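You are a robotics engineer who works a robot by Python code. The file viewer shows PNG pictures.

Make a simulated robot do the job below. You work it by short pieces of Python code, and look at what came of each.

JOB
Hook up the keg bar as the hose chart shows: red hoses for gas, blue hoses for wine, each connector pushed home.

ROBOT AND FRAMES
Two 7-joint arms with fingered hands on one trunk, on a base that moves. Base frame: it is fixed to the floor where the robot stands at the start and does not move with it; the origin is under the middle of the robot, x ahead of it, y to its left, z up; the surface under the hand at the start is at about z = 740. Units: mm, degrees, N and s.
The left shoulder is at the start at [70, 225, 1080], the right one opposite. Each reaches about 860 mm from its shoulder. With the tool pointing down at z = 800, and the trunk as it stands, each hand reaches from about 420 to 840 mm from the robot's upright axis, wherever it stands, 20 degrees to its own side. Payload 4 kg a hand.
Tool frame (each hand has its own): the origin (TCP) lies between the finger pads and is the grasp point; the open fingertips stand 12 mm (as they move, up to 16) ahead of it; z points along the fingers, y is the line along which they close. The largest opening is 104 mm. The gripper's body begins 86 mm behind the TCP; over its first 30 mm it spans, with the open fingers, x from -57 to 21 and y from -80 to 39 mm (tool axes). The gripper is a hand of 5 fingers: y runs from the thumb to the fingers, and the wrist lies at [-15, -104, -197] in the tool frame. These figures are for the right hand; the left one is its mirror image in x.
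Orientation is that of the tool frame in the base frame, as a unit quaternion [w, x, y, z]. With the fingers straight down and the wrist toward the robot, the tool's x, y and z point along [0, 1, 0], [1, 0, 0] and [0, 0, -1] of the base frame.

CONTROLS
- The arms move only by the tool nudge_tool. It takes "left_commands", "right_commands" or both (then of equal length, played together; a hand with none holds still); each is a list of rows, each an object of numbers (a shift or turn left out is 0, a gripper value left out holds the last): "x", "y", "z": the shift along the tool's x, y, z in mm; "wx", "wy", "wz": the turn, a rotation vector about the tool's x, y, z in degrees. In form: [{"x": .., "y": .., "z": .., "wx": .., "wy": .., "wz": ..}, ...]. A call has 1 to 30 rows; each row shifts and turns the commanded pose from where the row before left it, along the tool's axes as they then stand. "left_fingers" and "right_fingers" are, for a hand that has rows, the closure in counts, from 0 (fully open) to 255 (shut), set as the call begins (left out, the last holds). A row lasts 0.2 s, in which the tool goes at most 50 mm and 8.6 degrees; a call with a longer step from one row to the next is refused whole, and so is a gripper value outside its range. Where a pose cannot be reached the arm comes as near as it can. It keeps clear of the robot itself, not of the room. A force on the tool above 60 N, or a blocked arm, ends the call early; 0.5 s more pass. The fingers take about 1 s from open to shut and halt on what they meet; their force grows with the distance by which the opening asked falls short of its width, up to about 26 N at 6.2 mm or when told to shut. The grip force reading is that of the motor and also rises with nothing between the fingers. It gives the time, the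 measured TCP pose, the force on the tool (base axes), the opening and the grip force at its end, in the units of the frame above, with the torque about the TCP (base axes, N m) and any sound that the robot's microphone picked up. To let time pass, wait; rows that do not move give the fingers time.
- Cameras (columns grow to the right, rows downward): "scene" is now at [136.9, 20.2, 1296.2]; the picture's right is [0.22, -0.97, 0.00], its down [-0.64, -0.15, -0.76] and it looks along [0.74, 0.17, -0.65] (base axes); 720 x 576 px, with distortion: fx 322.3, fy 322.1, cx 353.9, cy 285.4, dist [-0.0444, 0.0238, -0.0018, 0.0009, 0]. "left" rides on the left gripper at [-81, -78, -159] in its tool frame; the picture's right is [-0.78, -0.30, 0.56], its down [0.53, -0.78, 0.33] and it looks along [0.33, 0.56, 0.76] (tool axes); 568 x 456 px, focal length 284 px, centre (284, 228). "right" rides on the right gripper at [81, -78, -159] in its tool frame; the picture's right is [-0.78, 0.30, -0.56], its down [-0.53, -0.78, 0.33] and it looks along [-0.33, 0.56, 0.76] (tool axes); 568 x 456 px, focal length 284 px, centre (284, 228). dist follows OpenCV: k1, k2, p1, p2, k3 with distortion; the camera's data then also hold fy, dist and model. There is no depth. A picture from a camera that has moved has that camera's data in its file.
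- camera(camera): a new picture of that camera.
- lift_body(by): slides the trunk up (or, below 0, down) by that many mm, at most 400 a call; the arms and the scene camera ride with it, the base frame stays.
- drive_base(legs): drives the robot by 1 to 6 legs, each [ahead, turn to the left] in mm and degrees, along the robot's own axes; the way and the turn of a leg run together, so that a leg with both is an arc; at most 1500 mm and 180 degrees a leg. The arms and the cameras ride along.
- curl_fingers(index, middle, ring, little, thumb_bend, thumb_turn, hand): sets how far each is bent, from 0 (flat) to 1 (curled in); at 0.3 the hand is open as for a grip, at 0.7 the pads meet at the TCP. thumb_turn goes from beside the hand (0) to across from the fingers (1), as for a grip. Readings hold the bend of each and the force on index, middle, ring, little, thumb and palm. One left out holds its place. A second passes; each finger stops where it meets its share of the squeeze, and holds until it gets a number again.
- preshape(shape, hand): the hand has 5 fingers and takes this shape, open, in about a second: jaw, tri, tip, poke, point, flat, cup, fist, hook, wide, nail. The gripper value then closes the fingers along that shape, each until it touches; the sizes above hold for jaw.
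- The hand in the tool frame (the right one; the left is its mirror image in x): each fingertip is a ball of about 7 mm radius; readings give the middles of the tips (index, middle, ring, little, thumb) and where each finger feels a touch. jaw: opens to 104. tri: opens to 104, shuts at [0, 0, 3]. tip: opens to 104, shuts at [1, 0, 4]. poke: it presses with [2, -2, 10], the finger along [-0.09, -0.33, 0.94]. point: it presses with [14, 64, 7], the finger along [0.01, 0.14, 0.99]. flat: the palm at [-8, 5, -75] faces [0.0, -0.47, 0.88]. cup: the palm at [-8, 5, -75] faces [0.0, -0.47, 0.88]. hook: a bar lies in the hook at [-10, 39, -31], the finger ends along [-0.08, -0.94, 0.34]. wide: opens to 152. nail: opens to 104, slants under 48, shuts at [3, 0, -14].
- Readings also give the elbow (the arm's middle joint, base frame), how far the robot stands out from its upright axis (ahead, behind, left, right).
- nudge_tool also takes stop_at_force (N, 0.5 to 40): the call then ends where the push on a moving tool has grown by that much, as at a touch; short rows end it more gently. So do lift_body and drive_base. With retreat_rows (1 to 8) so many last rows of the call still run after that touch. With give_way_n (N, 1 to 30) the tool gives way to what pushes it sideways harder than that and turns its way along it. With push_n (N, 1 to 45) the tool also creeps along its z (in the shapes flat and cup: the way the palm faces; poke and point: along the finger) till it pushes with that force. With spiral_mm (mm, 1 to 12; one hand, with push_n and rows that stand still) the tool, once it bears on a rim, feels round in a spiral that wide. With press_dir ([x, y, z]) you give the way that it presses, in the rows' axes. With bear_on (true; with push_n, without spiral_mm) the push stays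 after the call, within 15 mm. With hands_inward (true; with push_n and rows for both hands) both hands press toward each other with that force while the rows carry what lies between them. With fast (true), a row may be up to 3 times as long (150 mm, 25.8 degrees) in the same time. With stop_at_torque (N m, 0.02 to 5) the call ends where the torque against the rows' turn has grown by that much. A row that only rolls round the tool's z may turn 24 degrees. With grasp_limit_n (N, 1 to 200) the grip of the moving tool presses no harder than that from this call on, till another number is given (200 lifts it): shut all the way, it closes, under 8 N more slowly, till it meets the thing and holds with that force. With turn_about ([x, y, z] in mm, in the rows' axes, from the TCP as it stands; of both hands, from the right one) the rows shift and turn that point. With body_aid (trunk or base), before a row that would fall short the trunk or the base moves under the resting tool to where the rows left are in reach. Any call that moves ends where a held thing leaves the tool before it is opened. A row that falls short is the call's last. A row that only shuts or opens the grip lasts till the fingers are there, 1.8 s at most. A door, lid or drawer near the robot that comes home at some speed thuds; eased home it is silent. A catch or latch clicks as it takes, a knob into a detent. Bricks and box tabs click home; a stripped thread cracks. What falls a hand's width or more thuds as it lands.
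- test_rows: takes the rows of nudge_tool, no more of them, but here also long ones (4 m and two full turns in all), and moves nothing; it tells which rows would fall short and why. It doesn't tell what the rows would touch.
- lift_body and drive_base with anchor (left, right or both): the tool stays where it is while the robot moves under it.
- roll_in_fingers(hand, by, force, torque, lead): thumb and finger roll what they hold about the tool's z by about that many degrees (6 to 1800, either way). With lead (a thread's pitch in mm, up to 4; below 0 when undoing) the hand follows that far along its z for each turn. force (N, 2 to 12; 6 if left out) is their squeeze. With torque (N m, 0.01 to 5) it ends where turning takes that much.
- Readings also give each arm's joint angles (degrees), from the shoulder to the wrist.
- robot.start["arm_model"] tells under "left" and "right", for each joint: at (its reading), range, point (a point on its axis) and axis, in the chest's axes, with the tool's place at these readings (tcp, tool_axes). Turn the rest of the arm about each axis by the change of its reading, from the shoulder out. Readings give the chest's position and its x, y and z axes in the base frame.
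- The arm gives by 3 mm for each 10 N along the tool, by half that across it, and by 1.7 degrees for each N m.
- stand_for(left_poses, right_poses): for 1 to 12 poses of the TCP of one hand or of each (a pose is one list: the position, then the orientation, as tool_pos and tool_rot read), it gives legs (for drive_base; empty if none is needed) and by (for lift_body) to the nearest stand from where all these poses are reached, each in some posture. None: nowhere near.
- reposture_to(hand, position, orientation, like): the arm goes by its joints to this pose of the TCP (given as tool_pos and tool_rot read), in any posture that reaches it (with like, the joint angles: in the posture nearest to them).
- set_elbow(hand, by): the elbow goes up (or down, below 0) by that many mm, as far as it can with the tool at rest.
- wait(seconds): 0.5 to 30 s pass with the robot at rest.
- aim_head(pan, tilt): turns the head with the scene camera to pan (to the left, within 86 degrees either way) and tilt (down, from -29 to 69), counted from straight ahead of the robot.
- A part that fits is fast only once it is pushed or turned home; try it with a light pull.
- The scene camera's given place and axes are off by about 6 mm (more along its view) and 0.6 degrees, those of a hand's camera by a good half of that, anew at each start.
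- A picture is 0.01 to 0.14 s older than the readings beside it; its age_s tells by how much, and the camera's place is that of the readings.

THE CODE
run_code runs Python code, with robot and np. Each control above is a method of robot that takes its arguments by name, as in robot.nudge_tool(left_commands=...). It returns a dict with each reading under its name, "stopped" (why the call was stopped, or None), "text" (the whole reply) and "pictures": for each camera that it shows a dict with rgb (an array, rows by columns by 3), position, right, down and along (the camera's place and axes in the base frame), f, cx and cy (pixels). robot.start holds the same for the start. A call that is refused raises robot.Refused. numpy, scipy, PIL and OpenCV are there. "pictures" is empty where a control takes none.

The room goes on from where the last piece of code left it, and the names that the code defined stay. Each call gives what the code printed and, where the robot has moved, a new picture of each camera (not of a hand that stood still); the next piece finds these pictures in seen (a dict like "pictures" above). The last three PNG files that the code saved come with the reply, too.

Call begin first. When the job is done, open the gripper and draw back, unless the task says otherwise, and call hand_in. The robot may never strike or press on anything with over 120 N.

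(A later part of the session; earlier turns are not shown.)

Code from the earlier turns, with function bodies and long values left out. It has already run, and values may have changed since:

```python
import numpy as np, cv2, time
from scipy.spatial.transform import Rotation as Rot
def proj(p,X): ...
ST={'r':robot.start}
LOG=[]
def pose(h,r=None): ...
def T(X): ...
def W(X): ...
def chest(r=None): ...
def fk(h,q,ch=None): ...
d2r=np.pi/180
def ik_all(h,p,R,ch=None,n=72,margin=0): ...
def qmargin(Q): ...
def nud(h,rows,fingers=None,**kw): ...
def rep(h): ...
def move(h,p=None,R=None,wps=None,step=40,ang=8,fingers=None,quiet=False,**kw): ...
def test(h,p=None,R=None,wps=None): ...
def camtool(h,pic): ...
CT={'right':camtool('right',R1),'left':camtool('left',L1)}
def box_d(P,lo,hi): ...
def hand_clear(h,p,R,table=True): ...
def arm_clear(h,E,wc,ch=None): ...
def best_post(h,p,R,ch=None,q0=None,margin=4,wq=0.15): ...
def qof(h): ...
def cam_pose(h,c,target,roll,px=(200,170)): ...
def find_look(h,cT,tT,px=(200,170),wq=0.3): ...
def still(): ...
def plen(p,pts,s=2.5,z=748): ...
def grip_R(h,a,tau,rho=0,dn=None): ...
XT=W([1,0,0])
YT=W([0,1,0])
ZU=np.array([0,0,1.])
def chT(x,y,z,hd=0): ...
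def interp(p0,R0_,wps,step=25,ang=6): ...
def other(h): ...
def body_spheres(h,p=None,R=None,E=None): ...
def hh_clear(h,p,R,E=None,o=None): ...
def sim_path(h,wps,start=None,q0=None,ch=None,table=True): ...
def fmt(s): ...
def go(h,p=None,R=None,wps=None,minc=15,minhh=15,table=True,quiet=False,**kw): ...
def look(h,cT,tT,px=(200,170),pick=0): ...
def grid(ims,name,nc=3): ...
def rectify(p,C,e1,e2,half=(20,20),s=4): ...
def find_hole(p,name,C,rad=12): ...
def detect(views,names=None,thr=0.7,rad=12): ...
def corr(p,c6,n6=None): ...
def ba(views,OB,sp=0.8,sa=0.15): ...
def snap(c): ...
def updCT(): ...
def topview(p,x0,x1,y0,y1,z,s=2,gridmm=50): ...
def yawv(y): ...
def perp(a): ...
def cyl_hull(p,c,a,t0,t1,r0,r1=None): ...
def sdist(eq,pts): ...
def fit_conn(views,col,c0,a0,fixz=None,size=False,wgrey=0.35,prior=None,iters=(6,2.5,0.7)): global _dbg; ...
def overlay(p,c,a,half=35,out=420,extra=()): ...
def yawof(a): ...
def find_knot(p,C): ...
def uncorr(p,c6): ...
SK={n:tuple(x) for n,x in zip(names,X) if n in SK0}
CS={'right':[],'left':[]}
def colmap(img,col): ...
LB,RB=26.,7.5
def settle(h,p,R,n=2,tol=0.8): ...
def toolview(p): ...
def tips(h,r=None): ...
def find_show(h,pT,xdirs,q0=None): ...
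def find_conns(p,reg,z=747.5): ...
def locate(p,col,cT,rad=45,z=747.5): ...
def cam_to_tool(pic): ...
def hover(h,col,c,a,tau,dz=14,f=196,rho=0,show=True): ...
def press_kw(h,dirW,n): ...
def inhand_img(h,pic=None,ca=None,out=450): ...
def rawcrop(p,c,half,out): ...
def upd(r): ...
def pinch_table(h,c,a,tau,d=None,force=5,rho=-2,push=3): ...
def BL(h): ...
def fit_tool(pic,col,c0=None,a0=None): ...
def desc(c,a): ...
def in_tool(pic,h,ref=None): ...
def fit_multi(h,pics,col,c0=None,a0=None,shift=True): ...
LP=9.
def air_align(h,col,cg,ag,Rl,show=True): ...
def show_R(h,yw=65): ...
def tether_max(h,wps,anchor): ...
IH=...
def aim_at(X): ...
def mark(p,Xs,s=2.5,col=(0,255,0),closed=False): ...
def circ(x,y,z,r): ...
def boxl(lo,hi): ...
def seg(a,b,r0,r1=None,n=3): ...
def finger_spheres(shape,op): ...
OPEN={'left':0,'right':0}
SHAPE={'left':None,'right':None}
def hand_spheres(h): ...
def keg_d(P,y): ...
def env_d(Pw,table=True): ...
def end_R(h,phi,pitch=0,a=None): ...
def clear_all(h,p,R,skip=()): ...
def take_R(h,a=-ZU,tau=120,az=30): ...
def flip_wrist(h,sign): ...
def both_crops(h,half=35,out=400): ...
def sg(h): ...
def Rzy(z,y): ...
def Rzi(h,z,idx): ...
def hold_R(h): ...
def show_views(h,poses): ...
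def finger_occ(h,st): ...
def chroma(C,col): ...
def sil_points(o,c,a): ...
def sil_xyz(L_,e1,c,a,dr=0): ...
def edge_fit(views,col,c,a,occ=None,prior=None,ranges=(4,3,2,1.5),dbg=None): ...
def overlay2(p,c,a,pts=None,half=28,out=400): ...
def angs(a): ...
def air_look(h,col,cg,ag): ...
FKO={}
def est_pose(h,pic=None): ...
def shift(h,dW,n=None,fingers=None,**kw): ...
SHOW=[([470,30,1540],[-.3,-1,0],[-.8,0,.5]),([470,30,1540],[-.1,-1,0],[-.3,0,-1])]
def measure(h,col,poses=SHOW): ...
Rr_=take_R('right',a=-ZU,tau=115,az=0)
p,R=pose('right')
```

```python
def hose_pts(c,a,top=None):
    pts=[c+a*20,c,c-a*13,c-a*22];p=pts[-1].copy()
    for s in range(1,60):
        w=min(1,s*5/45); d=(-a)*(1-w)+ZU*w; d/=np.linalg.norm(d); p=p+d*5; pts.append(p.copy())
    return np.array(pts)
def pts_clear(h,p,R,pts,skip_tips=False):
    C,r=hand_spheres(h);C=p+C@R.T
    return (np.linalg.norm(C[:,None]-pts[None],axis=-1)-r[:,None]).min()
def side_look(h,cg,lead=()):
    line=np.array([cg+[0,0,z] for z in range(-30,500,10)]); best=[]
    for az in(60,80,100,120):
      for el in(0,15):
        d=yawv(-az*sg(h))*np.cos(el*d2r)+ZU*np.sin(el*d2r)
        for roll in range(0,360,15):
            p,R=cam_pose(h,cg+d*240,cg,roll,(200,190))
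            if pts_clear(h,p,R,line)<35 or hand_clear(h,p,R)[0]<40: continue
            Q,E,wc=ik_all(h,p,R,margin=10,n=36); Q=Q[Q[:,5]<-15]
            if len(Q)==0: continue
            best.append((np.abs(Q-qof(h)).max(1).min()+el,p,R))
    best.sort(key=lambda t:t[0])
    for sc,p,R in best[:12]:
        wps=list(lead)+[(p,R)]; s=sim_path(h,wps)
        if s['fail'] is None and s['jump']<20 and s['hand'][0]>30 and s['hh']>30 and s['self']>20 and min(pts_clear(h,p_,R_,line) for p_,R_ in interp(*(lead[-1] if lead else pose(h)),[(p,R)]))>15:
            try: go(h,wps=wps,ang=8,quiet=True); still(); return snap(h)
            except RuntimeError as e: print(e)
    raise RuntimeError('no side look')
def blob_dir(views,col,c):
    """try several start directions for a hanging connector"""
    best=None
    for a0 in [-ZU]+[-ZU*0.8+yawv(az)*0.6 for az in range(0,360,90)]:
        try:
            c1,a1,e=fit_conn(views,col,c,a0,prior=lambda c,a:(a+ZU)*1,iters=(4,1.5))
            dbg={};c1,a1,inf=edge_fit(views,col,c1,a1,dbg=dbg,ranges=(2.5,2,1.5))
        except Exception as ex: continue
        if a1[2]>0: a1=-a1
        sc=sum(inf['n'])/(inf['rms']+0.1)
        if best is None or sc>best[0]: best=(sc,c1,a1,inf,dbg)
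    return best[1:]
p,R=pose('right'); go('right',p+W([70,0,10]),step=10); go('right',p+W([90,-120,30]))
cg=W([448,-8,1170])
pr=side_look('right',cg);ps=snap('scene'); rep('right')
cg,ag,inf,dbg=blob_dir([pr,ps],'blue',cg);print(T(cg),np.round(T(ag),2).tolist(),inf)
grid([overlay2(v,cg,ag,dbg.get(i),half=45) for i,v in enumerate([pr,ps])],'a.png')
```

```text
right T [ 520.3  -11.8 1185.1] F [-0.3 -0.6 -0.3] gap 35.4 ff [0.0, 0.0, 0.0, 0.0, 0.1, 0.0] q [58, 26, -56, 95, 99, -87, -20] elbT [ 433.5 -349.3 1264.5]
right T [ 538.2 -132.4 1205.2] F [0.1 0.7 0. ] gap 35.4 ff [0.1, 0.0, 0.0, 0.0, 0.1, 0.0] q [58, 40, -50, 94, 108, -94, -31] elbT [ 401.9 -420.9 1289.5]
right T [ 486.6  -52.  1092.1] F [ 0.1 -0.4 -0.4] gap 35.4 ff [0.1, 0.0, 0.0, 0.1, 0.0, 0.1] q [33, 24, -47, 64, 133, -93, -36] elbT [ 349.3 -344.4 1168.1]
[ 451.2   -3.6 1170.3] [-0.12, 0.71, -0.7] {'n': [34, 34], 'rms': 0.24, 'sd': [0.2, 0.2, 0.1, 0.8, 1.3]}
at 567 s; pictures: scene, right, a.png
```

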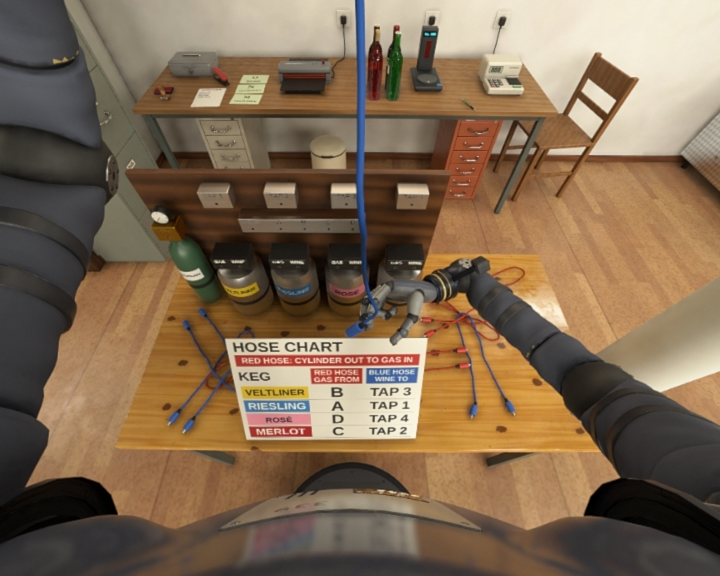

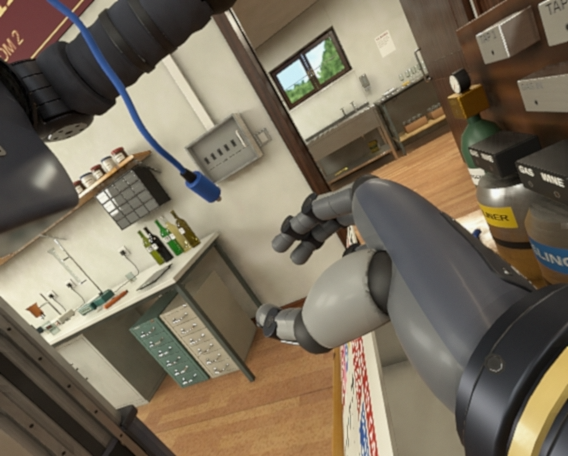

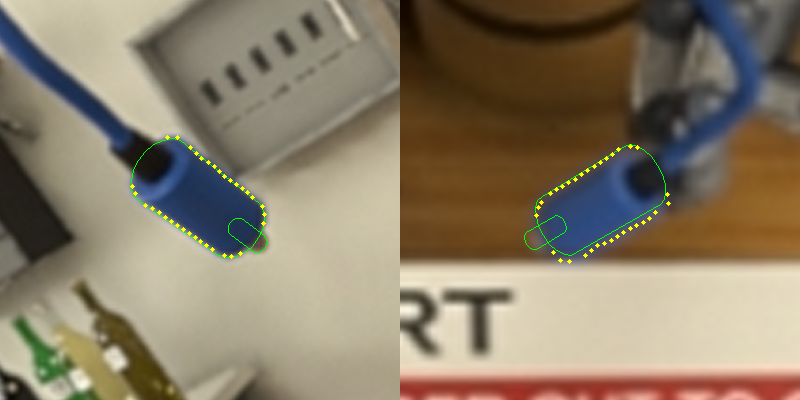

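```python
GC=np.array([0,0,8.])
def plan_take(h,c,a,verbose=True):
    pts=hose_pts(c,a)[5:]; e,f=perp(a); out=[]; SHAPE[h]='tri'; cam=np.array(LOG[-1]['position']) if LOG[-1]['cam']=='scene' else chest()[0]+[140,25,220]
    sightline=c+np.linspace(0.06,0.9,40)[:,None]*(cam-c)
    for t in range(0,360,15):
        idx=np.cos(t*d2r)*e+np.sin(t*d2r)*f
        for lean in(0,5,10,15,20,25,30):
            z=a*np.cos(lean*d2r)+idx*np.sin(lean*d2r); R=Rzi(h,z,idx*np.cos(lean*d2r)-a*np.sin(lean*d2r)); p=c-R@GC
            OPEN[h]=10; cl=pts_clear(h,p,R,pts); vis=pts_clear(h,p,R,sightline)
            if cl<1: continue
            Q,E,wc=ik_all(h,p,R,margin=10,n=48); m=Q[:,5]<-20
            if m.any():
                d,ds=arm_clear(h,E[m],wc); sc=np.minimum(qmargin(Q[m]),25)*.5+np.minimum(ds,40)*.3-np.abs(Q[m]-qof(h)).max(1)*.05; i=np.argmax(sc)
                out.append((sc[i]-lean*1.0+min(vis,5)*.5+min(cl,5),t,lean,R,idx,cl,vis,Q[m][i]))
            break
    SHAPE[h]=None;OPEN[h]=0; out.sort(key=lambda t:-t[0])
    if verbose:
        for o in out[:3]: print('take lean',o[2],'idx',np.round(T(o[4]),1).tolist(),'hose clear %.0f vis %.0f'%(o[5],o[6]),np.round(o[7]).astype(int).tolist())
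    return out
def approach_take(h,col,cg,ag,o):
    R=o[3];pl=cg-R@GC;ix=R[:,0]*sg(h); line=hose_pts(cg,ag)
    for wps in([(pl-ix*60,R)],[(pl-ix*70+YT*(-sg(h))*70,R),(pl-ix*60,R)],[(pose(h)[0]+YT*(-sg(h))*100+ZU*30,pose(h)[1]),(pl-ix*80+YT*(-sg(h))*120,R),(pl-ix*60,R)]):
        OPEN[h]=10; cl=min(pts_clear(h,p_,R_,line) for p_,R_ in interp(*pose(h),wps,step=10)); OPEN[h]=0
        if cl>10: break
    print('approach clear %.0f'%cl); assert cl>5
    go(h,wps=wps,fingers=165,quiet=True); move(h,pl-ix*14,R,step=12,quiet=True)
    c2,a2,d,ims=air_look(h,col,cg,ag); return c2,a2,d,ims
o=plan_take('right',cg,ag)[0]
c2,a2,d,ims=approach_take('right','blue',cg,ag,o)
shift('right',d); c2,a2,d,ims2=air_look('right','blue',c2,a2); print(d); grid(ims+ims2,'a.png',4)
```

```text
take lean 0 idx [-1.0, -0.2, -0.0] hose clear 3 vis 6 [7, 12, -9, 115, 95, -88, -60]
take lean 0 idx [0.1, -0.7, -0.7] hose clear 5 vis 12 [60, 33, -69, 103, 122, -88, -138]
take lean 0 idx [0.4, -0.6, -0.7] hose clear 5 vis 17 [68, 33, -77, 105, 120, -87, -149]
approach clear 38
conn [ 444.7   -5.8 1170.1] in tool [21.4 -1.6  5.6] ax -3.3 ay -4.5 {'n': [33, 34], 'rms': 0.13, 'sd': [0.1, 0.2, 0.2, 0.4, 0.6]} gap 35.4
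conn [ 442.3   -6.1 1170.1] in tool [ 1.7 -0.1  8.7] ax -7.6 ay -6.3 {'n': [5], 'rms': 0.01, 'sd': [1.2, 9.9, 0.7, 2.4, 2.9]} gap 35.4
[-1.8 -0.1 -0.5]
at 578 s; pictures: scene, right, a.png
```

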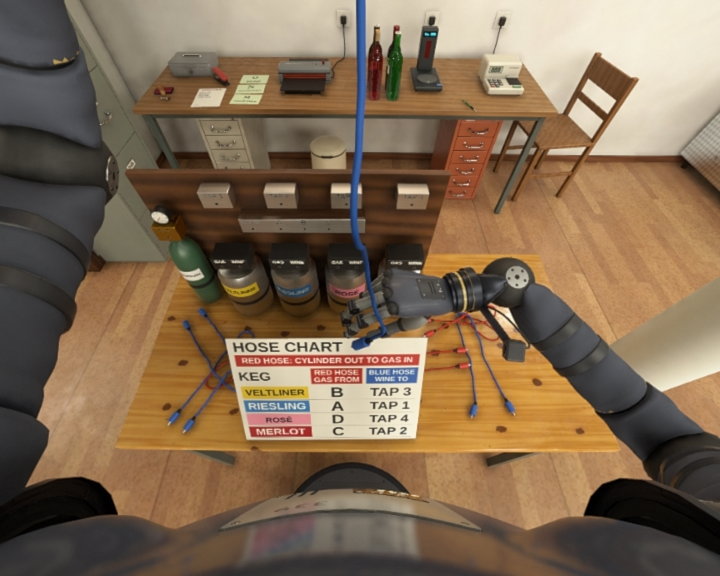

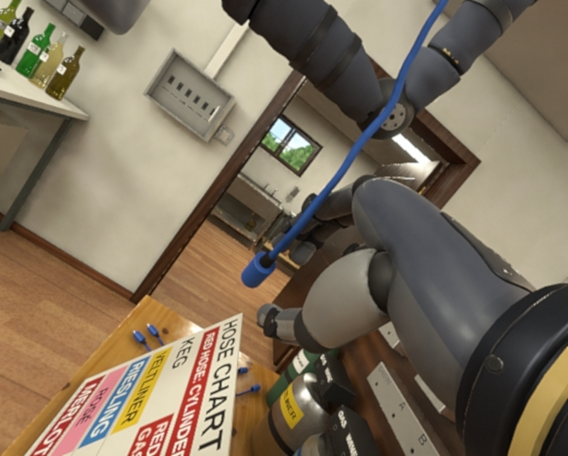

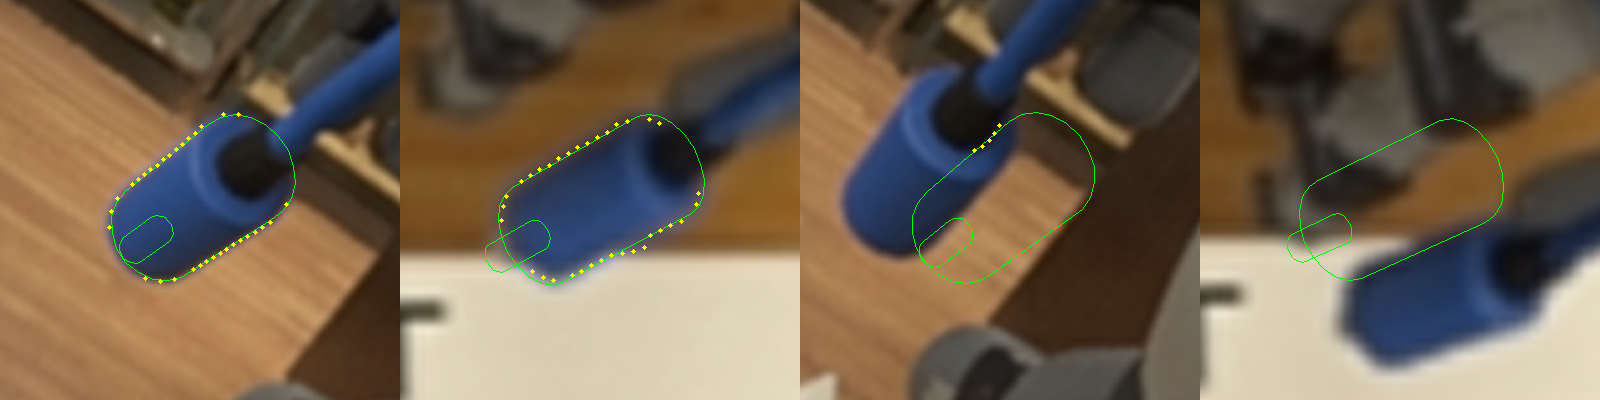

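```python
def hose_in_hand(h,p,R,pts):
    """margin by which the hose stays on the index side of the hand"""
    Q=(pts-p)@R; x=Q[:,0]*sg(h)
    need=np.where(Q[:,2]<-52,27,np.where((Q[:,1]>8)|(Q[:,1]<-16),20,-10)); need=np.where((Q[:,2]>-18)|(Q[:,2]<-135),-99,need)
    return (x-need).min()
def plan_take(h,c,a,verbose=True):
    pts=hose_pts(c,a)[5:]; e,f=perp(a); out=[]; SHAPE[h]='tri'; cam=chest()[0]+W([140,0,220])
    sightline=c+np.linspace(0.06,0.9,40)[:,None]*(cam-c); OPEN[h]=10
    for t in range(0,360,15):
        idx=np.cos(t*d2r)*e+np.sin(t*d2r)*f
        for lean in(0,5,10,15,20,25,30,35):
            z=a*np.cos(lean*d2r)+idx*np.sin(lean*d2r); R=Rzi(h,z,idx*np.cos(lean*d2r)-a*np.sin(lean*d2r)); p=c-R@GC
            cl=min(pts_clear(h,p,R,pts)-2,hose_in_hand(h,p,R,pts)); vis=pts_clear(h,p,R,sightline)
            if cl<0: continue
            Q,E,wc=ik_all(h,p,R,margin=10,n=48); m=Q[:,5]<-20
            if m.any():
                d,ds=arm_clear(h,E[m],wc); sc=np.minimum(qmargin(Q[m]),25)*.5+np.minimum(ds,40)*.3-np.abs(Q[m]-qof(h)).max(1)*.03; i=np.argmax(sc)
                out.append((sc[i]-lean*0.8+np.clip(vis,-10,3)*.5+min(cl,5),t,lean,R,idx,cl,vis,Q[m][i]))
            break
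    SHAPE[h]=None;OPEN[h]=0; out.sort(key=lambda t:-t[0])
    if verbose:
        for o in out[:3]: print('take lean',o[2],'idx',np.round(T(o[4]),1).tolist(),'hose clear %.0f vis %.0f'%(o[5],o[6]),np.round(o[7]).astype(int).tolist())
    return out
p,R=pose('right'); move('right',p-R[:,0]*75,step=12); upd(robot.wait(seconds=1))
pr=snap('right');ps=snap('scene')
cg,ag,e=fit_conn([pr,ps],'blue',cg,ag,prior=lambda c,a:(a-ag)*1)
dbg={};cg,ag,inf=edge_fit([pr,ps],'blue',cg,ag,dbg=dbg);print(T(cg),np.round(T(ag),2).tolist(),inf)
grid([overlay2(v,cg,ag,dbg.get(i),half=60) for i,v in enumerate([pr,ps])],'a.png')
o=plan_take('right',cg,ag)[0]
```

```text
right T [ 518.4    0.9 1174.7] F [0.2 0.5 0.4] gap 35.4 ff [0.0, 0.0, 0.1, 0.0, 0.0, 0.0] q [27, 30, -34, 101, 115, -66, -70] elbT [ 316.5 -380.  1170.7]
[ 449.8   -4.9 1170.4] [-0.06, 0.67, -0.74] {'n': [36, 33], 'rms': 0.11, 'sd': [0.1, 0.2, 0.1, 0.3, 0.7]}
take lean 15 idx [-0.8, 0.5, 0.5] hose clear 5 vis 20 [22, 53, -50, 125, 109, -26, -19]
take lean 20 idx [-0.9, 0.3, 0.3] hose clear 4 vis 15 [29, 50, -54, 115, 131, -39, -46]
take lean 25 idx [-1.0, 0.1, 0.2] hose clear 3 vis 10 [31, 41, -49, 105, 131, -60, -53]
at 581 s; pictures: scene, right, a.png
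```

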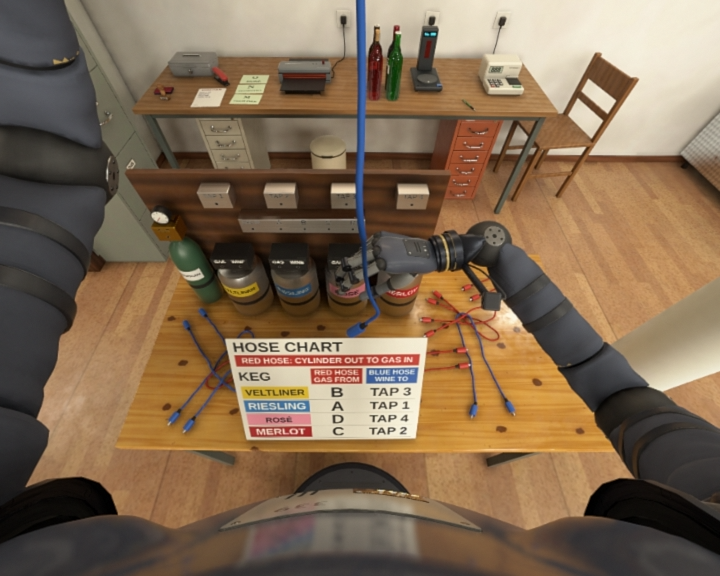

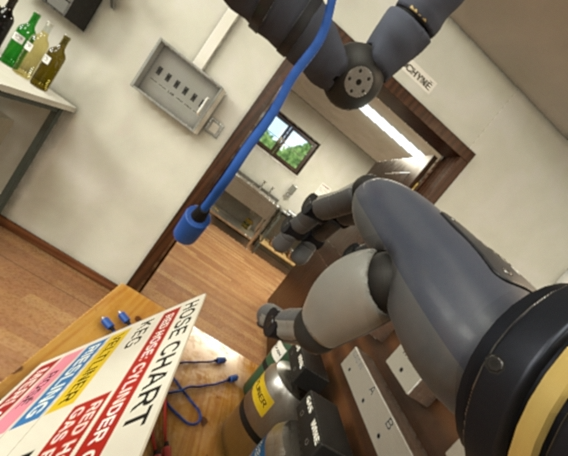

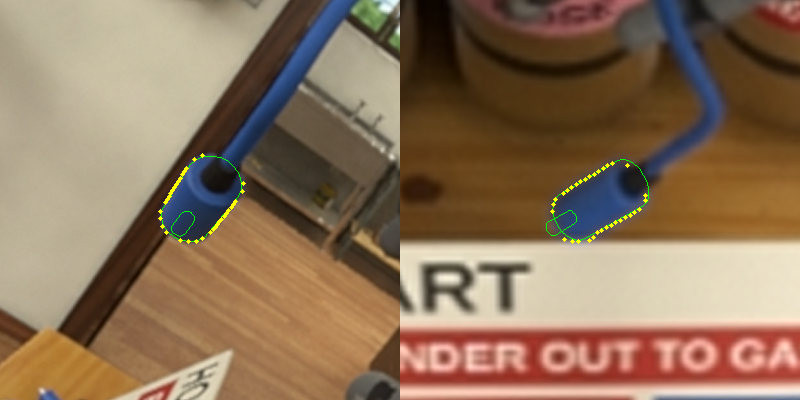

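```python
c2,a2,d,ims=approach_take('right','blue',cg,ag,o)
shift('right',d); c2,a2,d,ims2=air_look('right','blue',c2,a2); print(d); grid(ims+ims2,'a.png',4); rep('right')
```

```text
approach clear 47
conn [ 449.4   -5.7 1170.7] in tool [13.4 -1.8  7.4] ax -17.7 ay 2.1 {'n': [37, 33], 'rms': 0.08, 'sd': [0.1, 0.2, 0.2, 0.5, 0.4]} gap 35.4
conn [ 449.5   -4.9 1168.8] in tool [-0.2  1.1  9.2] ax -17.8 ay 1.2 {'n': [37, 34], 'rms': 0.08, 'sd': [0.1, 0.2, 0.2, 0.5, 0.3]} gap 35.4
[ 0.3  1.6 -0.3]
right T [ 449.9  -12.4 1173.9] F [ 0.6 -0.3 -0.3] gap 35.4 ff [0.1, 0.0, 0.1, 0.0, 0.0, 0.0] q [14, 48, -40, 125, 102, -33, -15] elbT [ 241.9 -462.5 1203.9]
at 586 s; pictures: scene, right, a.png
```

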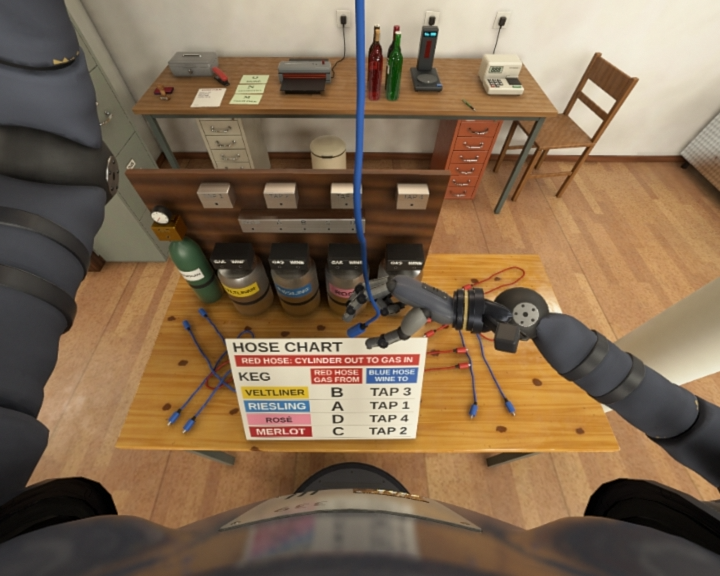

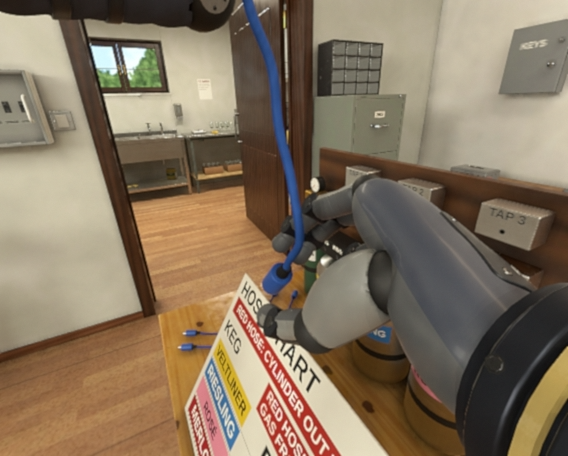

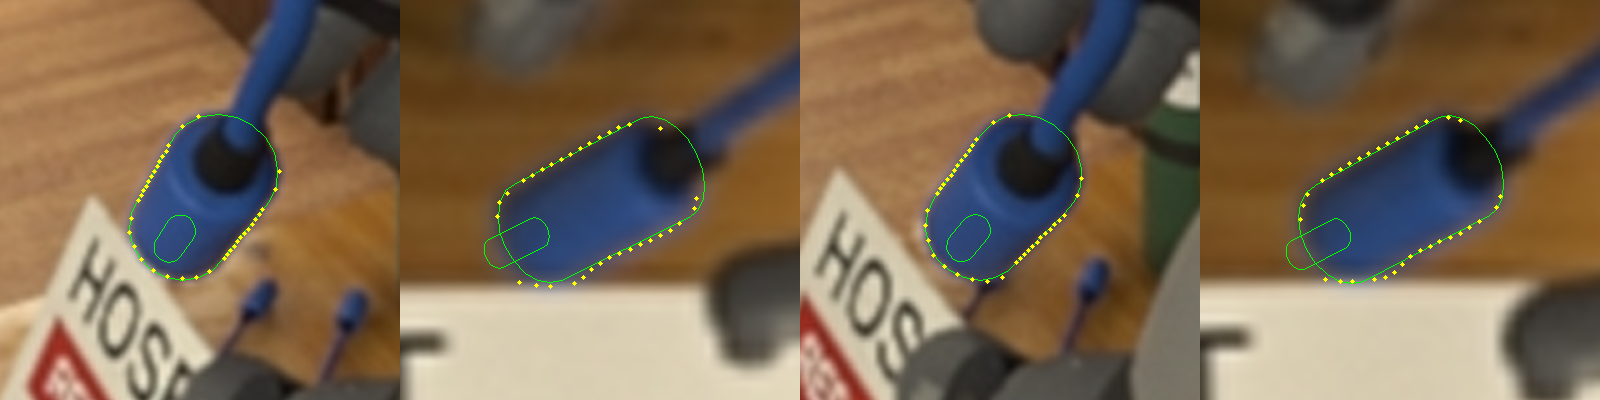

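```python
def close_tri(h,seat=3):
    nud(h,[{}]*2,fingers=200); nud(h,[{}]*7,fingers=255,grasp_limit_n=6)
    nud(h,[{}]*2,fingers=255,grasp_limit_n=13); upd(robot.wait(seconds=seat)); r=nud(h,[{}]*2,fingers=255,grasp_limit_n=7)
    print('closed gap',r[h+'_finger_gap'],r[h+'_finger forces'],tips(h)[[0,1,4]].tolist())
shift('right',pose('right')[1]@np.array([1.2,0.5,0]))
close_tri('right')
def park_holder(h):
    s=-sg(h)
    go(h,W([490,0,pose(h)[0][2]-60]),step=25,quiet=True)
    go(h,W([540,260*s,1450]),Rzi(h,W([1,-.6*s,0]),W([0,.3*s,-1])),step=25,ang=7,quiet=True)
park_holder('left')
IH['right']=(np.array([0,0,8.]),np.array([-.15,-.1,.98]))
grid(measure('right','blue'),'a.png')
```

```text
closed gap 6.9 [4.6, 5.8, 0.0, 0.0, 8.0, 0.0] [[7.8, 10.8, 4.6], [-7.5, 10.6, 3.3], [0.0, -12.2, 2.9]]
right t 610.0 [0.9 0.1 5.9] ax -9.2 ay -3.9 {'n': [17, 12, 7], 'rms': 0.17, 'sd': [0.1, 0.1, 0.1, 0.7, 0.5]} gap 6.5 [4.1, 4.3, 0.1, 0.0, 6.9, 0.0] [[10.0, 11.6, 4.2], [-9.2, 10.2, 4.0], [0.0, -12.2, 2.9]]
at 610 s; pictures: scene, right, left, a.png
```

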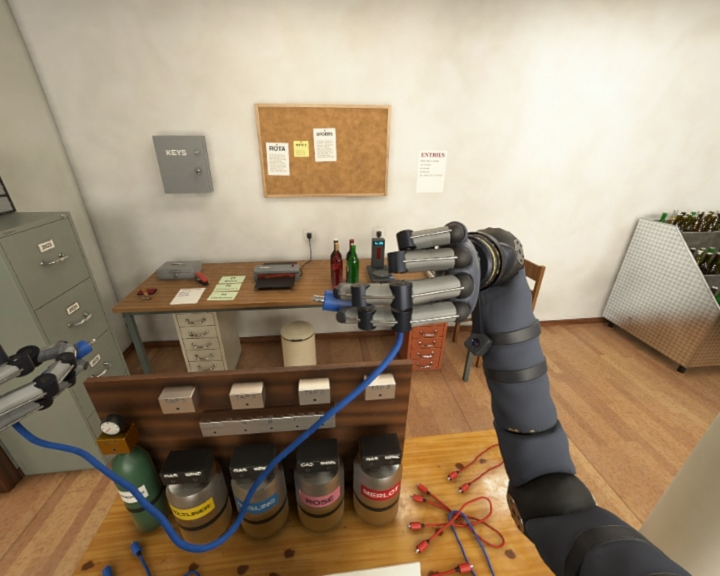

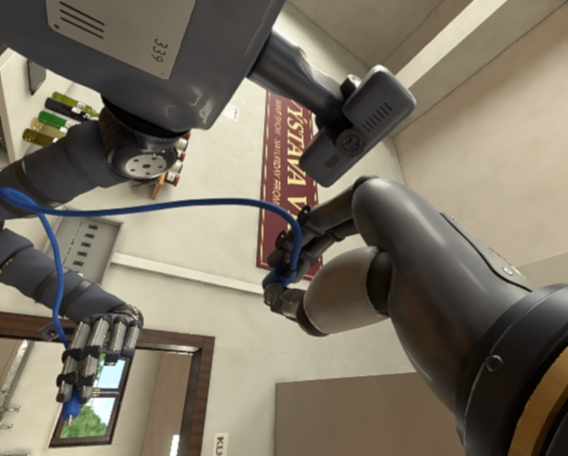

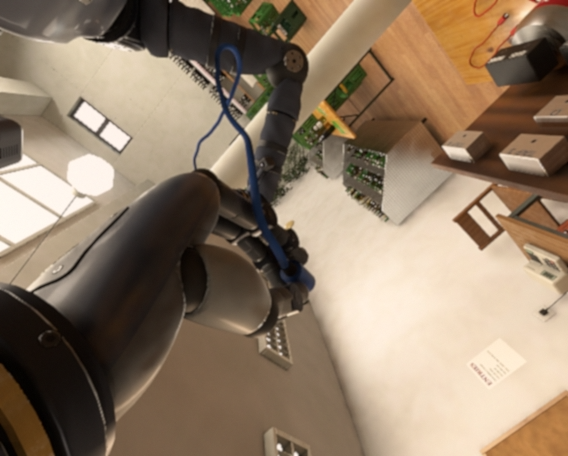

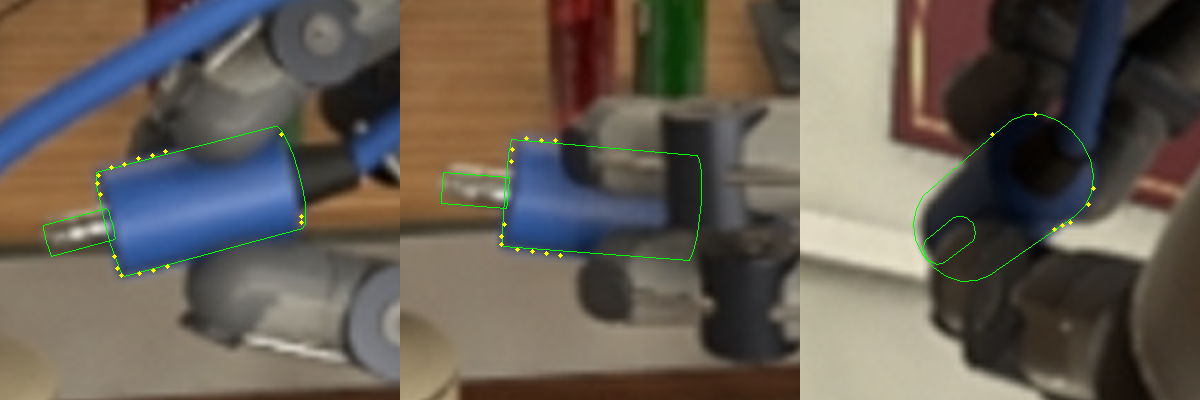

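```python
go('right',W([540,-260,1450]),Rzi('right',W([1,.6,0]),W([0,-.3,-1])),step=25,ang=7)
go('left',W([490,90,1540]),hold_R('left'),step=25,ang=7)
ims=measure('left','blue',SHOW[::-1])
go('left',wps=[(W([490,90,1540]),Rzi('left',W([0,-1,0]),W([-1,0,-1]))),(W([540,200,1450]),Rzi('left',W([1,-.6,0]),W([0,.3,-1])))],step=25,ang=7)
grid(ims,'a.png')
def ins_R(h,phi,pitch=0):
    a=IH[h][1]; return end_R(h,phi,pitch)@Rot.align_vectors([[0,0,1.]],[a])[0].as_matrix()
def tip_tool(h): c,a=IH[h]; return c+a*(LB/2+LP)
def ins_p(h,n,R,so): return W(SK[n])-XT*so-R@tip_tool(h)
def ins_table(h,n,phis=(30,45,60,75,90,105),pitches=(0,),ch=None):
    for phi in phis:
      for pitch in pitches:
        R=ins_R(h,phi,pitch);m={}
        for so in(-LP,0,15,30):
            for k,v in clear_all(h,ins_p(h,n,R,so),R).items(): m[k]=min(m.get(k,1e9),v)
        Q,E,wc=ik_all(h,ins_p(h,n,R,0),R,ch,margin=5);k=Q[:,5]<0;s='--'
        if k.any():
            d,ds=arm_clear(h,E[k],wc,ch);i=np.argmax(np.minimum(qmargin(Q[k]),25)+np.minimum(d,60)*.5+np.minimum(ds,30)*.7);s='m %d arm %d self %d %s'%(qmargin(Q[k][i]),d[i],ds[i],np.round(Q[k][i]).astype(int).tolist())
        print(n,h,phi,pitch,{k:int(v) for k,v in m.items() if v<40},s)
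ins_table('right','T4',ch=chT(100,0,1330));ins_table('left','Row',(60,75,90,105),(0,4),ch=chT(100,0,1330))
```

```text
right T [ 538.4 -259.5 1450.1] F [ 0.7  4.5 -0.1] gap 7.2 ff [3.7, 4.9, 0.0, 0.0, 6.7, 0.0] q [28, 37, 30, 124, 111, -91, -118] elbT [ 308.1 -429.3 1202.8]
left T [ 490.8   89.4 1536.9] F [-0.2 -0.4  0.3] gap 3.0 ff [6.1, 3.7, 0.1, 0.0, 7.1, 0.0] q [54, 29, -4, 115, 131, -79, -109] elbT [ 413.1  388.  1267.8]
left t 624.5 [-3.1 -0.5 10.2] ax 9.3 ay -8.2 {'n': [16, 20, 7], 'rms': 0.2, 'sd': [0.1, 0.1, 0.1, 0.9, 0.6]} gap 1.8 [6.9, 4.2, 0.0, 0.0, 6.9, 0.1] [[-11.1, 12.0, 5.0], [7.6, 3.7, 3.7], [-1.1, -12.5, 2.7]]
left T [ 540.2  201.  1449.7] F [-0.1 -0.5 -0.2] gap 2.5 ff [6.7, 3.7, 0.1, 0.0, 6.3, 0.0] q [31, 34, 20, 130, 104, -86, -112] elbT [ 326.5  411.3 1200.3]
T4 right 30 0 {'taps': 6} m 25 arm 97 self 38 [26, 2, -4, 103, 32, -69, -132]
T4 right 45 0 {'taps': 6} m 25 arm 97 self 43 [28, 3, -10, 103, 21, -75, -134]
T4 right 60 0 {'taps': 6} m 25 arm 93 self 46 [30, 3, -16, 103, 10, -80, -137]
T4 right 75 0 {'taps': 6} m 25 arm 89 self 48 [32, 2, -21, 101, -1, -84, -142]
T4 right 90 0 {'taps': 6} m 27 arm 87 self 60 [35, 5, -30, 98, -9, -88, -143]
T4 right 105 0 {'taps': 6} m 25 arm 172 self 151 [74, 24, -89, 95, 22, -89, -104]
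Row left 60 0 {'heads': 9, 'kegs': 18, 'chart': 0} m 39 arm 45 self 105 [48, 17, -78, 91, 9, -61, -77]
Row left 60 4 {'heads': 8, 'kegs': 20, 'chart': 12} m 39 arm 60 self 108 [50, 17, -77, 91, 16, -63, -80]
Row left 75 0 {'heads': 9, 'kegs': 17, 'chart': 18} m 33 arm 46 self 91 [48, 11, -77, 86, 7, -73, -87]
Row left 75 4 {'heads': 8, 'kegs': 19, 'chart': 31} m 33 arm 60 self 95 [50, 11, -77, 86, 13, -75, -89]
Row left 90 0 {'heads': 9, 'kegs': 16, 'chart': 11} m 27 arm 38 self 75 [47, 4, -77, 80, 2, -83, -97]
Row left 90 4 {'heads': 8, 'kegs': 18, 'chart': 24} m 27 arm 53 self 86 [52, 5, -81, 80, 11, -84, -96]
Row left 105 0 {'heads': 9, 'kegs': 15, 'chart': -2} m 22 arm 20 self 78 [54, -1, -89, 72, 6, -90, -98]
Row left 105 4 {'heads': 8, 'kegs': 19, 'chart': 11} m 22 arm 36 self 81 [56, -1, -88, 72, 12, -91, -100]
at 630 s; pictures: scene, right, left, a.png
```

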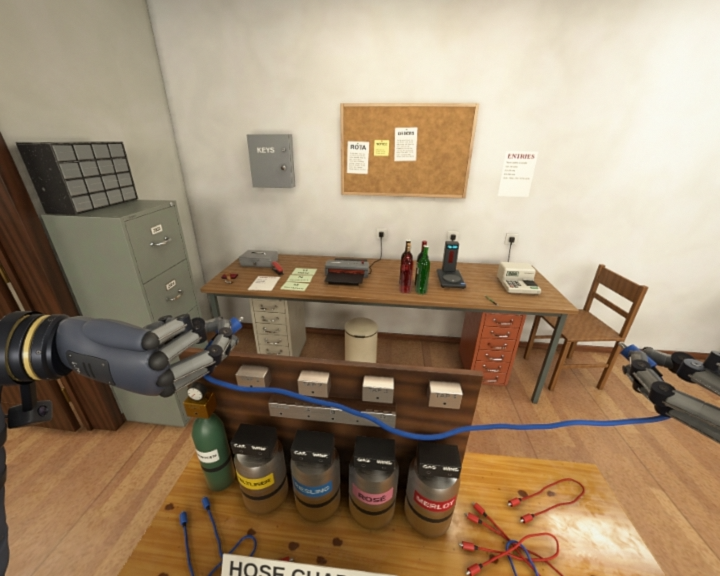

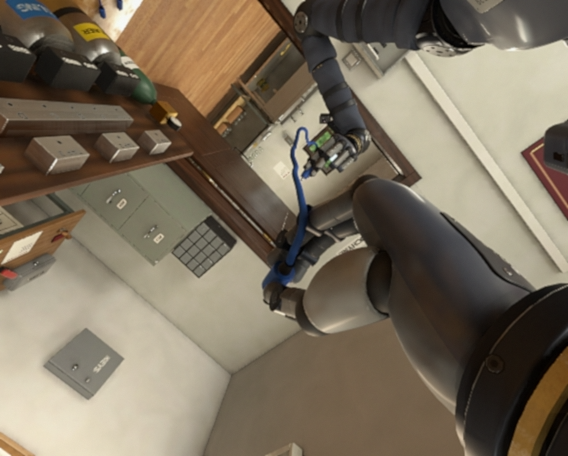

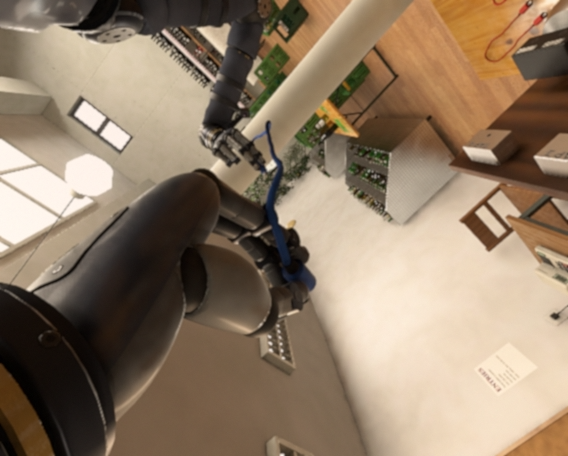

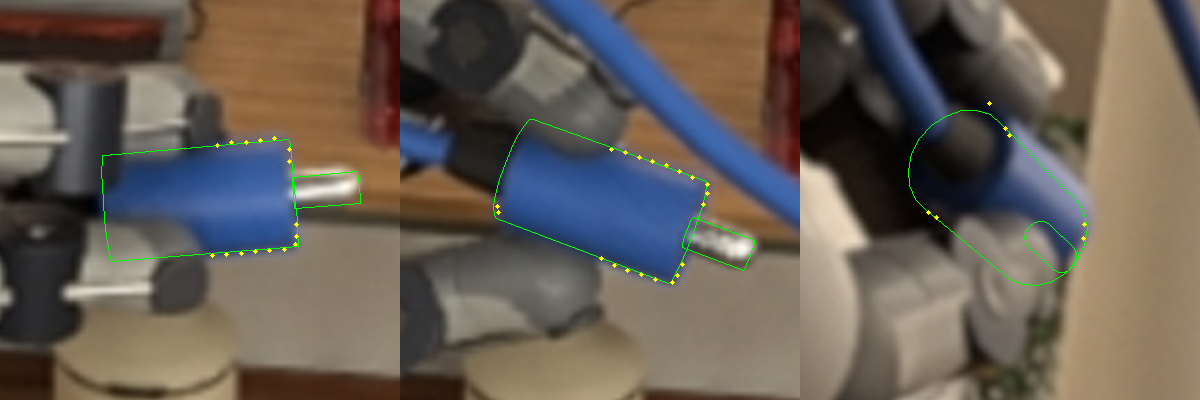

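```python
TET={'L':560,'anchor':None}   # hose length; anchor: plugged socket name or None (other hand)
def exit_pt(h,p,R): return p+R@(np.array([25*sg(h),0,-45.]) if ST['r'][h+'_shape']=='tri' else np.array([-40*sg(h),0,-5.]))
def tether(h,wps):
    if not TET['L']: return 0,1e9
    if TET['anchor']: A=W(SK[TET['anchor']])-XT*50; lim=TET['L']-90
    else: A=exit_pt(other(h),*pose(other(h))); lim=TET['L']-105
    d0=np.linalg.norm(exit_pt(h,*pose(h))-A)
    return max(np.linalg.norm(exit_pt(h,p,R)-A) for p,R in interp(*pose(h),wps)),max(lim,d0+1)
def go(h,p=None,R=None,wps=None,minc=15,minhh=15,table=True,quiet=False,free=False,**kw):
    p0,R0_=pose(h)
    if wps is None: wps=[(p0 if p is None else np.array(p,float),R0_ if R is None else R)]
    s=sim_path(h,wps,table=table); t=test(h,wps=wps)['text']
    ok=t.startswith('every row is in reach'); td,tl=(0,1) if free else tether(h,wps)
    if s['hand'][0]<minc or s['arm']<min(10,minc) or s['hh']<minhh or not ok or td>tl:
        raise RuntimeError('path refused: '+fmt(s)+' tether %.0f/%.0f | '%(td,tl)+t[:300])
    r=move(h,wps=wps,quiet=quiet,**kw)
    if r['stopped'] and not kw.get('stop_at_force'): raise RuntimeError('stopped '+r['stopped'])
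    return r
def elbow_up(h,z):
    e=ST['r'][h+'_elbow'][2]
    if z-e>25: upd(robot.set_elbow(hand=h,by=float(z-e))); rep(h)
go('left',W([560,120,1400]),ins_R('left',30),step=25,ang=7)
go('right',W([570,-200,1400]),ins_R('right',30),step=25,ang=7)
elbow_up('left',1350);elbow_up('right',1350)
upd(robot.lift_body(by=-90)); upd(robot.aim_head(pan=-5,tilt=45))
go('left',W([650,120,1220]),ins_R('left',60),step=25,ang=7)
R=ins_R('right',60); go('right',wps=[(ins_p('right','T4',R,100)+[0,0,60],R),(ins_p('right','T4',R,28),R)],step=20,ang=7)
still();pr=snap('right')
```

```text
Traceback (most recent call last):
  File "code80", line 23, in <module>
    go('left',W([560,120,1400]),ins_R('left',30),step=25,ang=7)
    ~~^^^^^^^^^^^^^^^^^^^^^^^^^^^^^^^^^^^^^^^^^^^^^^^^^^^^^^^^^
  File "code80", line 16, in go
    raise RuntimeError('path refused: '+fmt(s)+' tether %.0f/%.0f | '%(td,tl)+t[:300])
RuntimeError: path refused: hand 335 taps#28 arm 239 self 147 hh 336 jump 9 m 1 fail 4 q [40, 33, -1, 143, 72, -90, -88] tether 505/521 | left hand would fall short: row 1 (row 1: joint 4 at its end (1 is at the shoulder); short by 21.0 mm and 7.0 degrees; the last pose is in reach with the trunk moved by -50.0 mm; with body_aid the robot looks for a place from which the rows are in reach)
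left fingertips at the last pose, as now bent
at 630 s; pictures: scene
```

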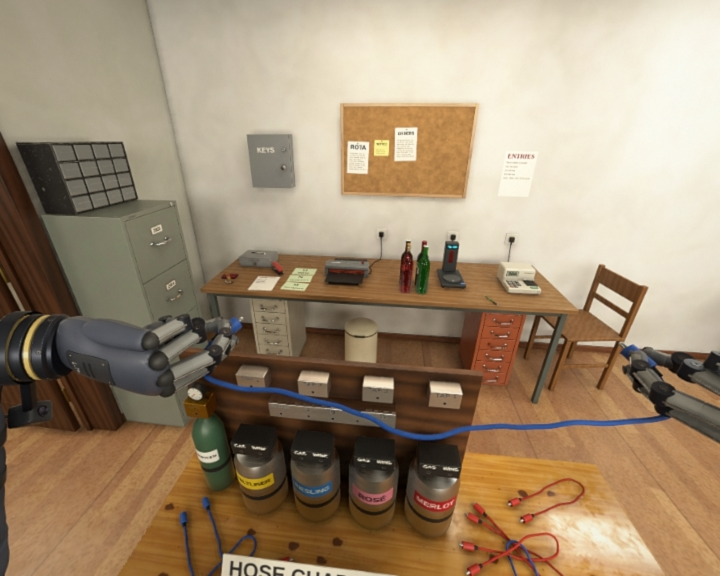

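```python
go('left',wps=[(W([580,120,1420]),pose('left')[1]),(W([660,90,1380]),ins_R('left',30))],step=25,ang=7)
go('right',W([670,-190,1380]),ins_R('right',30),step=25,ang=7)
elbow_up('left',1350);elbow_up('right',1350)
upd(robot.lift_body(by=-90)); upd(robot.aim_head(pan=-5,tilt=45))
go('left',W([670,120,1230]),ins_R('left',60),step=25,ang=7)
R=ins_R('right',60); go('right',wps=[(ins_p('right','T4',R,80)+[0,0,50],R),(ins_p('right','T4',R,28),R)],step=20,ang=7)
still();pr=snap('right')
```

```text
left T [ 659.9   88.5 1381.1] F [-0.7  0.4 -0.4] gap 0.6 ff [5.9, 2.1, 0.0, 0.1, 5.8, 0.0] q [49, 22, -25, 126, 45, -88, -88] elbT [ 414.5  344.3 1233. ]
SHORT by 4.4 mm 0.4 deg
right T [ 672.2 -187.  1382.2] F [ 0.6  0.9 -1.3] gap 6.6 ff [4.3, 4.2, 0.0, 0.1, 7.0, 0.0] q [42, 35, -13, 126, 54, -82, -96] elbT [ 368.6 -411.9 1231.2]
left T [ 660.5   89.7 1380.9] F [ 0.3 -0.6 -0.5] gap 0.7 ff [6.4, 2.2, 0.1, 0.0, 6.2, 0.1] q [69, 44, -52, 126, 54, -67, -69] elbT [ 403.9  443.  1341.5]
right T [ 671.3 -187.5 1382.9] F [-0.4  0.4 -0.1] gap 6.5 ff [4.4, 4.2, 0.1, 0.0, 6.9, 0.0] q [61, 60, -43, 127, 62, -57, -79] elbT [ 334.1 -501.9 1348.7]
left T [ 670.   120.6 1230.3] F [-0.8  0.2 -0.2] gap 0.7 ff [6.4, 2.2, 0.0, 0.1, 6.2, 0.1] q [75, 42, -66, 124, 48, -81, -83] elbT [ 418.1  436.  1274.1]
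right T [ 742.6 -129.3 1118. ] F [ 0.4  0.2 -0.6] gap 6.5 ff [4.5, 4.0, 0.0, 0.1, 6.8, 0.1] q [59, 39, -67, 109, 29, -65, -88] elbT [ 406.1 -417.9 1199. ]
at 645 s; pictures: scene, right, left
```

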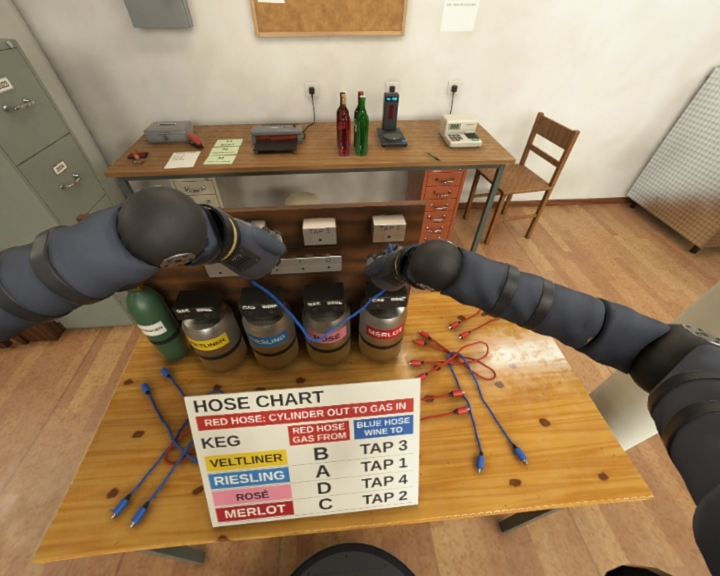

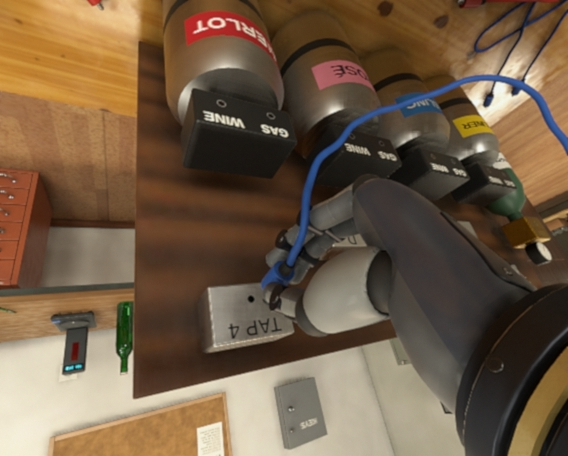

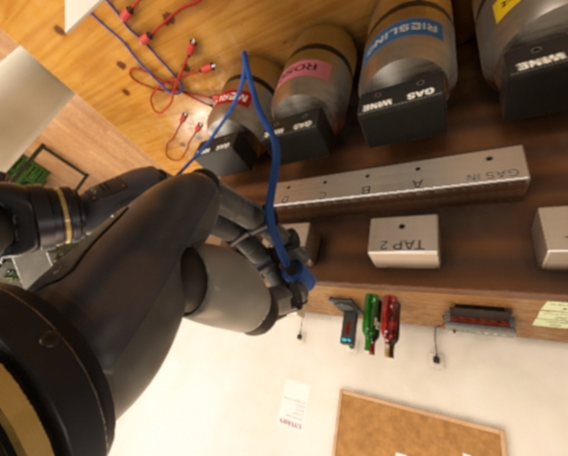

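```python
def own_refit(h,col,tv,st):
    c0,a0=IH[h];dbg={}
    c,a,inf=edge_fit([tv],col,c0,a0,finger_occ(h,st),prior=lambda c,a:np.r_[(c-c0)*2.5,(a-a0)*80],dbg=dbg,ranges=(2.5,2,1.5))
    return c,a,inf,dbg.get(0)
def aim_check(h,n,col,refit=False):
    still();pic=snap(h);tv=toolview(pic);p,R=est_pose(h,pic)
    q=dict(pic);q['position']=p+R@CT[h][0];q['right'],q['down'],q['along']=(R@CT[h][1]).T
    uv,sc,I,ab=find_hole(q,n,W(SK[n]),5)
    hole=W(SK[n])-YT*ab[0]+ZU*ab[1] if sc>0.7 else W(SK[n])
    try: c,a,inf,pts=own_refit(h,col,tv,pic['st'])
    except Exception as e: (c,a),inf,pts=IH[h],str(e),None
    print('own refit dc',c-IH[h][0],angs(a),'(was',angs(IH[h][1])+')',inf)
    if refit: IH[h]=(c,a)
    tip=p+R@tip_tool(h); d=T(hole-tip); aw=T(R@IH[h][1])
    print('hole score %.2f seen offset (right,up) %.1f %.1f'%(sc,*ab),'| tip->hole T',d,'| axis yaw %.1f pitch up %.1f'%(aw[1]/d2r,aw[2]/d2r))
    c,a=IH[h];mid=c+a*20
    uv0=proj(tv,mid);s=560/(2*38*tv['f']/np.linalg.norm(mid-tv['position']));M=np.array([[s,0,280-s*uv0[0]],[0,s,280-s*uv0[1]]])
    J=cv2.warpAffine(pic['rgb'],M,(560,560),flags=cv2.INTER_CUBIC)
    if J.mean()<70: J=(255*(J/255.)**0.6).astype(np.uint8)
    for t0,t1,r in[(-LB/2,LB/2,RB),(LB/2,LB/2+LP,2.2)]: cv2.polylines(J,[np.round(cyl_hull(tv,c,a,t0,t1,r)[0]*s+M[:,2]).astype(np.int32)],True,(0,255,0),1)
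    cv2.drawMarker(J,tuple(np.round(proj(q,tip+XT*d[0])*s+M[:,2]).astype(int).tolist()),(255,255,0),cv2.MARKER_CROSS,12,1)
    cv2.circle(J,tuple(np.round(proj(q,hole)*s+M[:,2]).astype(int).tolist()),22,(255,0,255),1)
    return d,J
d,J=aim_check('right','T4','blue'); ps=snap('scene');p,R=pose('right');c,a=IH['right']
tvl=toolview(snap('left'))
grid([J,overlay(ps,p+R@c,R@a,50,560),overlay(tvl,*IH['left'],35,560)],'a.png'); print(tips('left')[[0,1,4]].tolist())
```

```text
own refit dc [0.7 0.3 0.1] ax -13.4 ay -4.5 (was ax -9.2 ay -3.9) {'n': [20], 'rms': 0.12, 'sd': [0.2, 0.2, 0.4, 0.7, 0.5]}
hole score 0.95 seen offset (right,up) -0.9 1.1 | tip->hole T [27.7 -0.9  0.2] | axis yaw -0.1 pitch up 0.1
[[-9.8, 11.5, 5.1], [9.7, 1.1, 2.8], [0.0, -11.6, 2.8]]
at 646 s; pictures: scene, a.png
```

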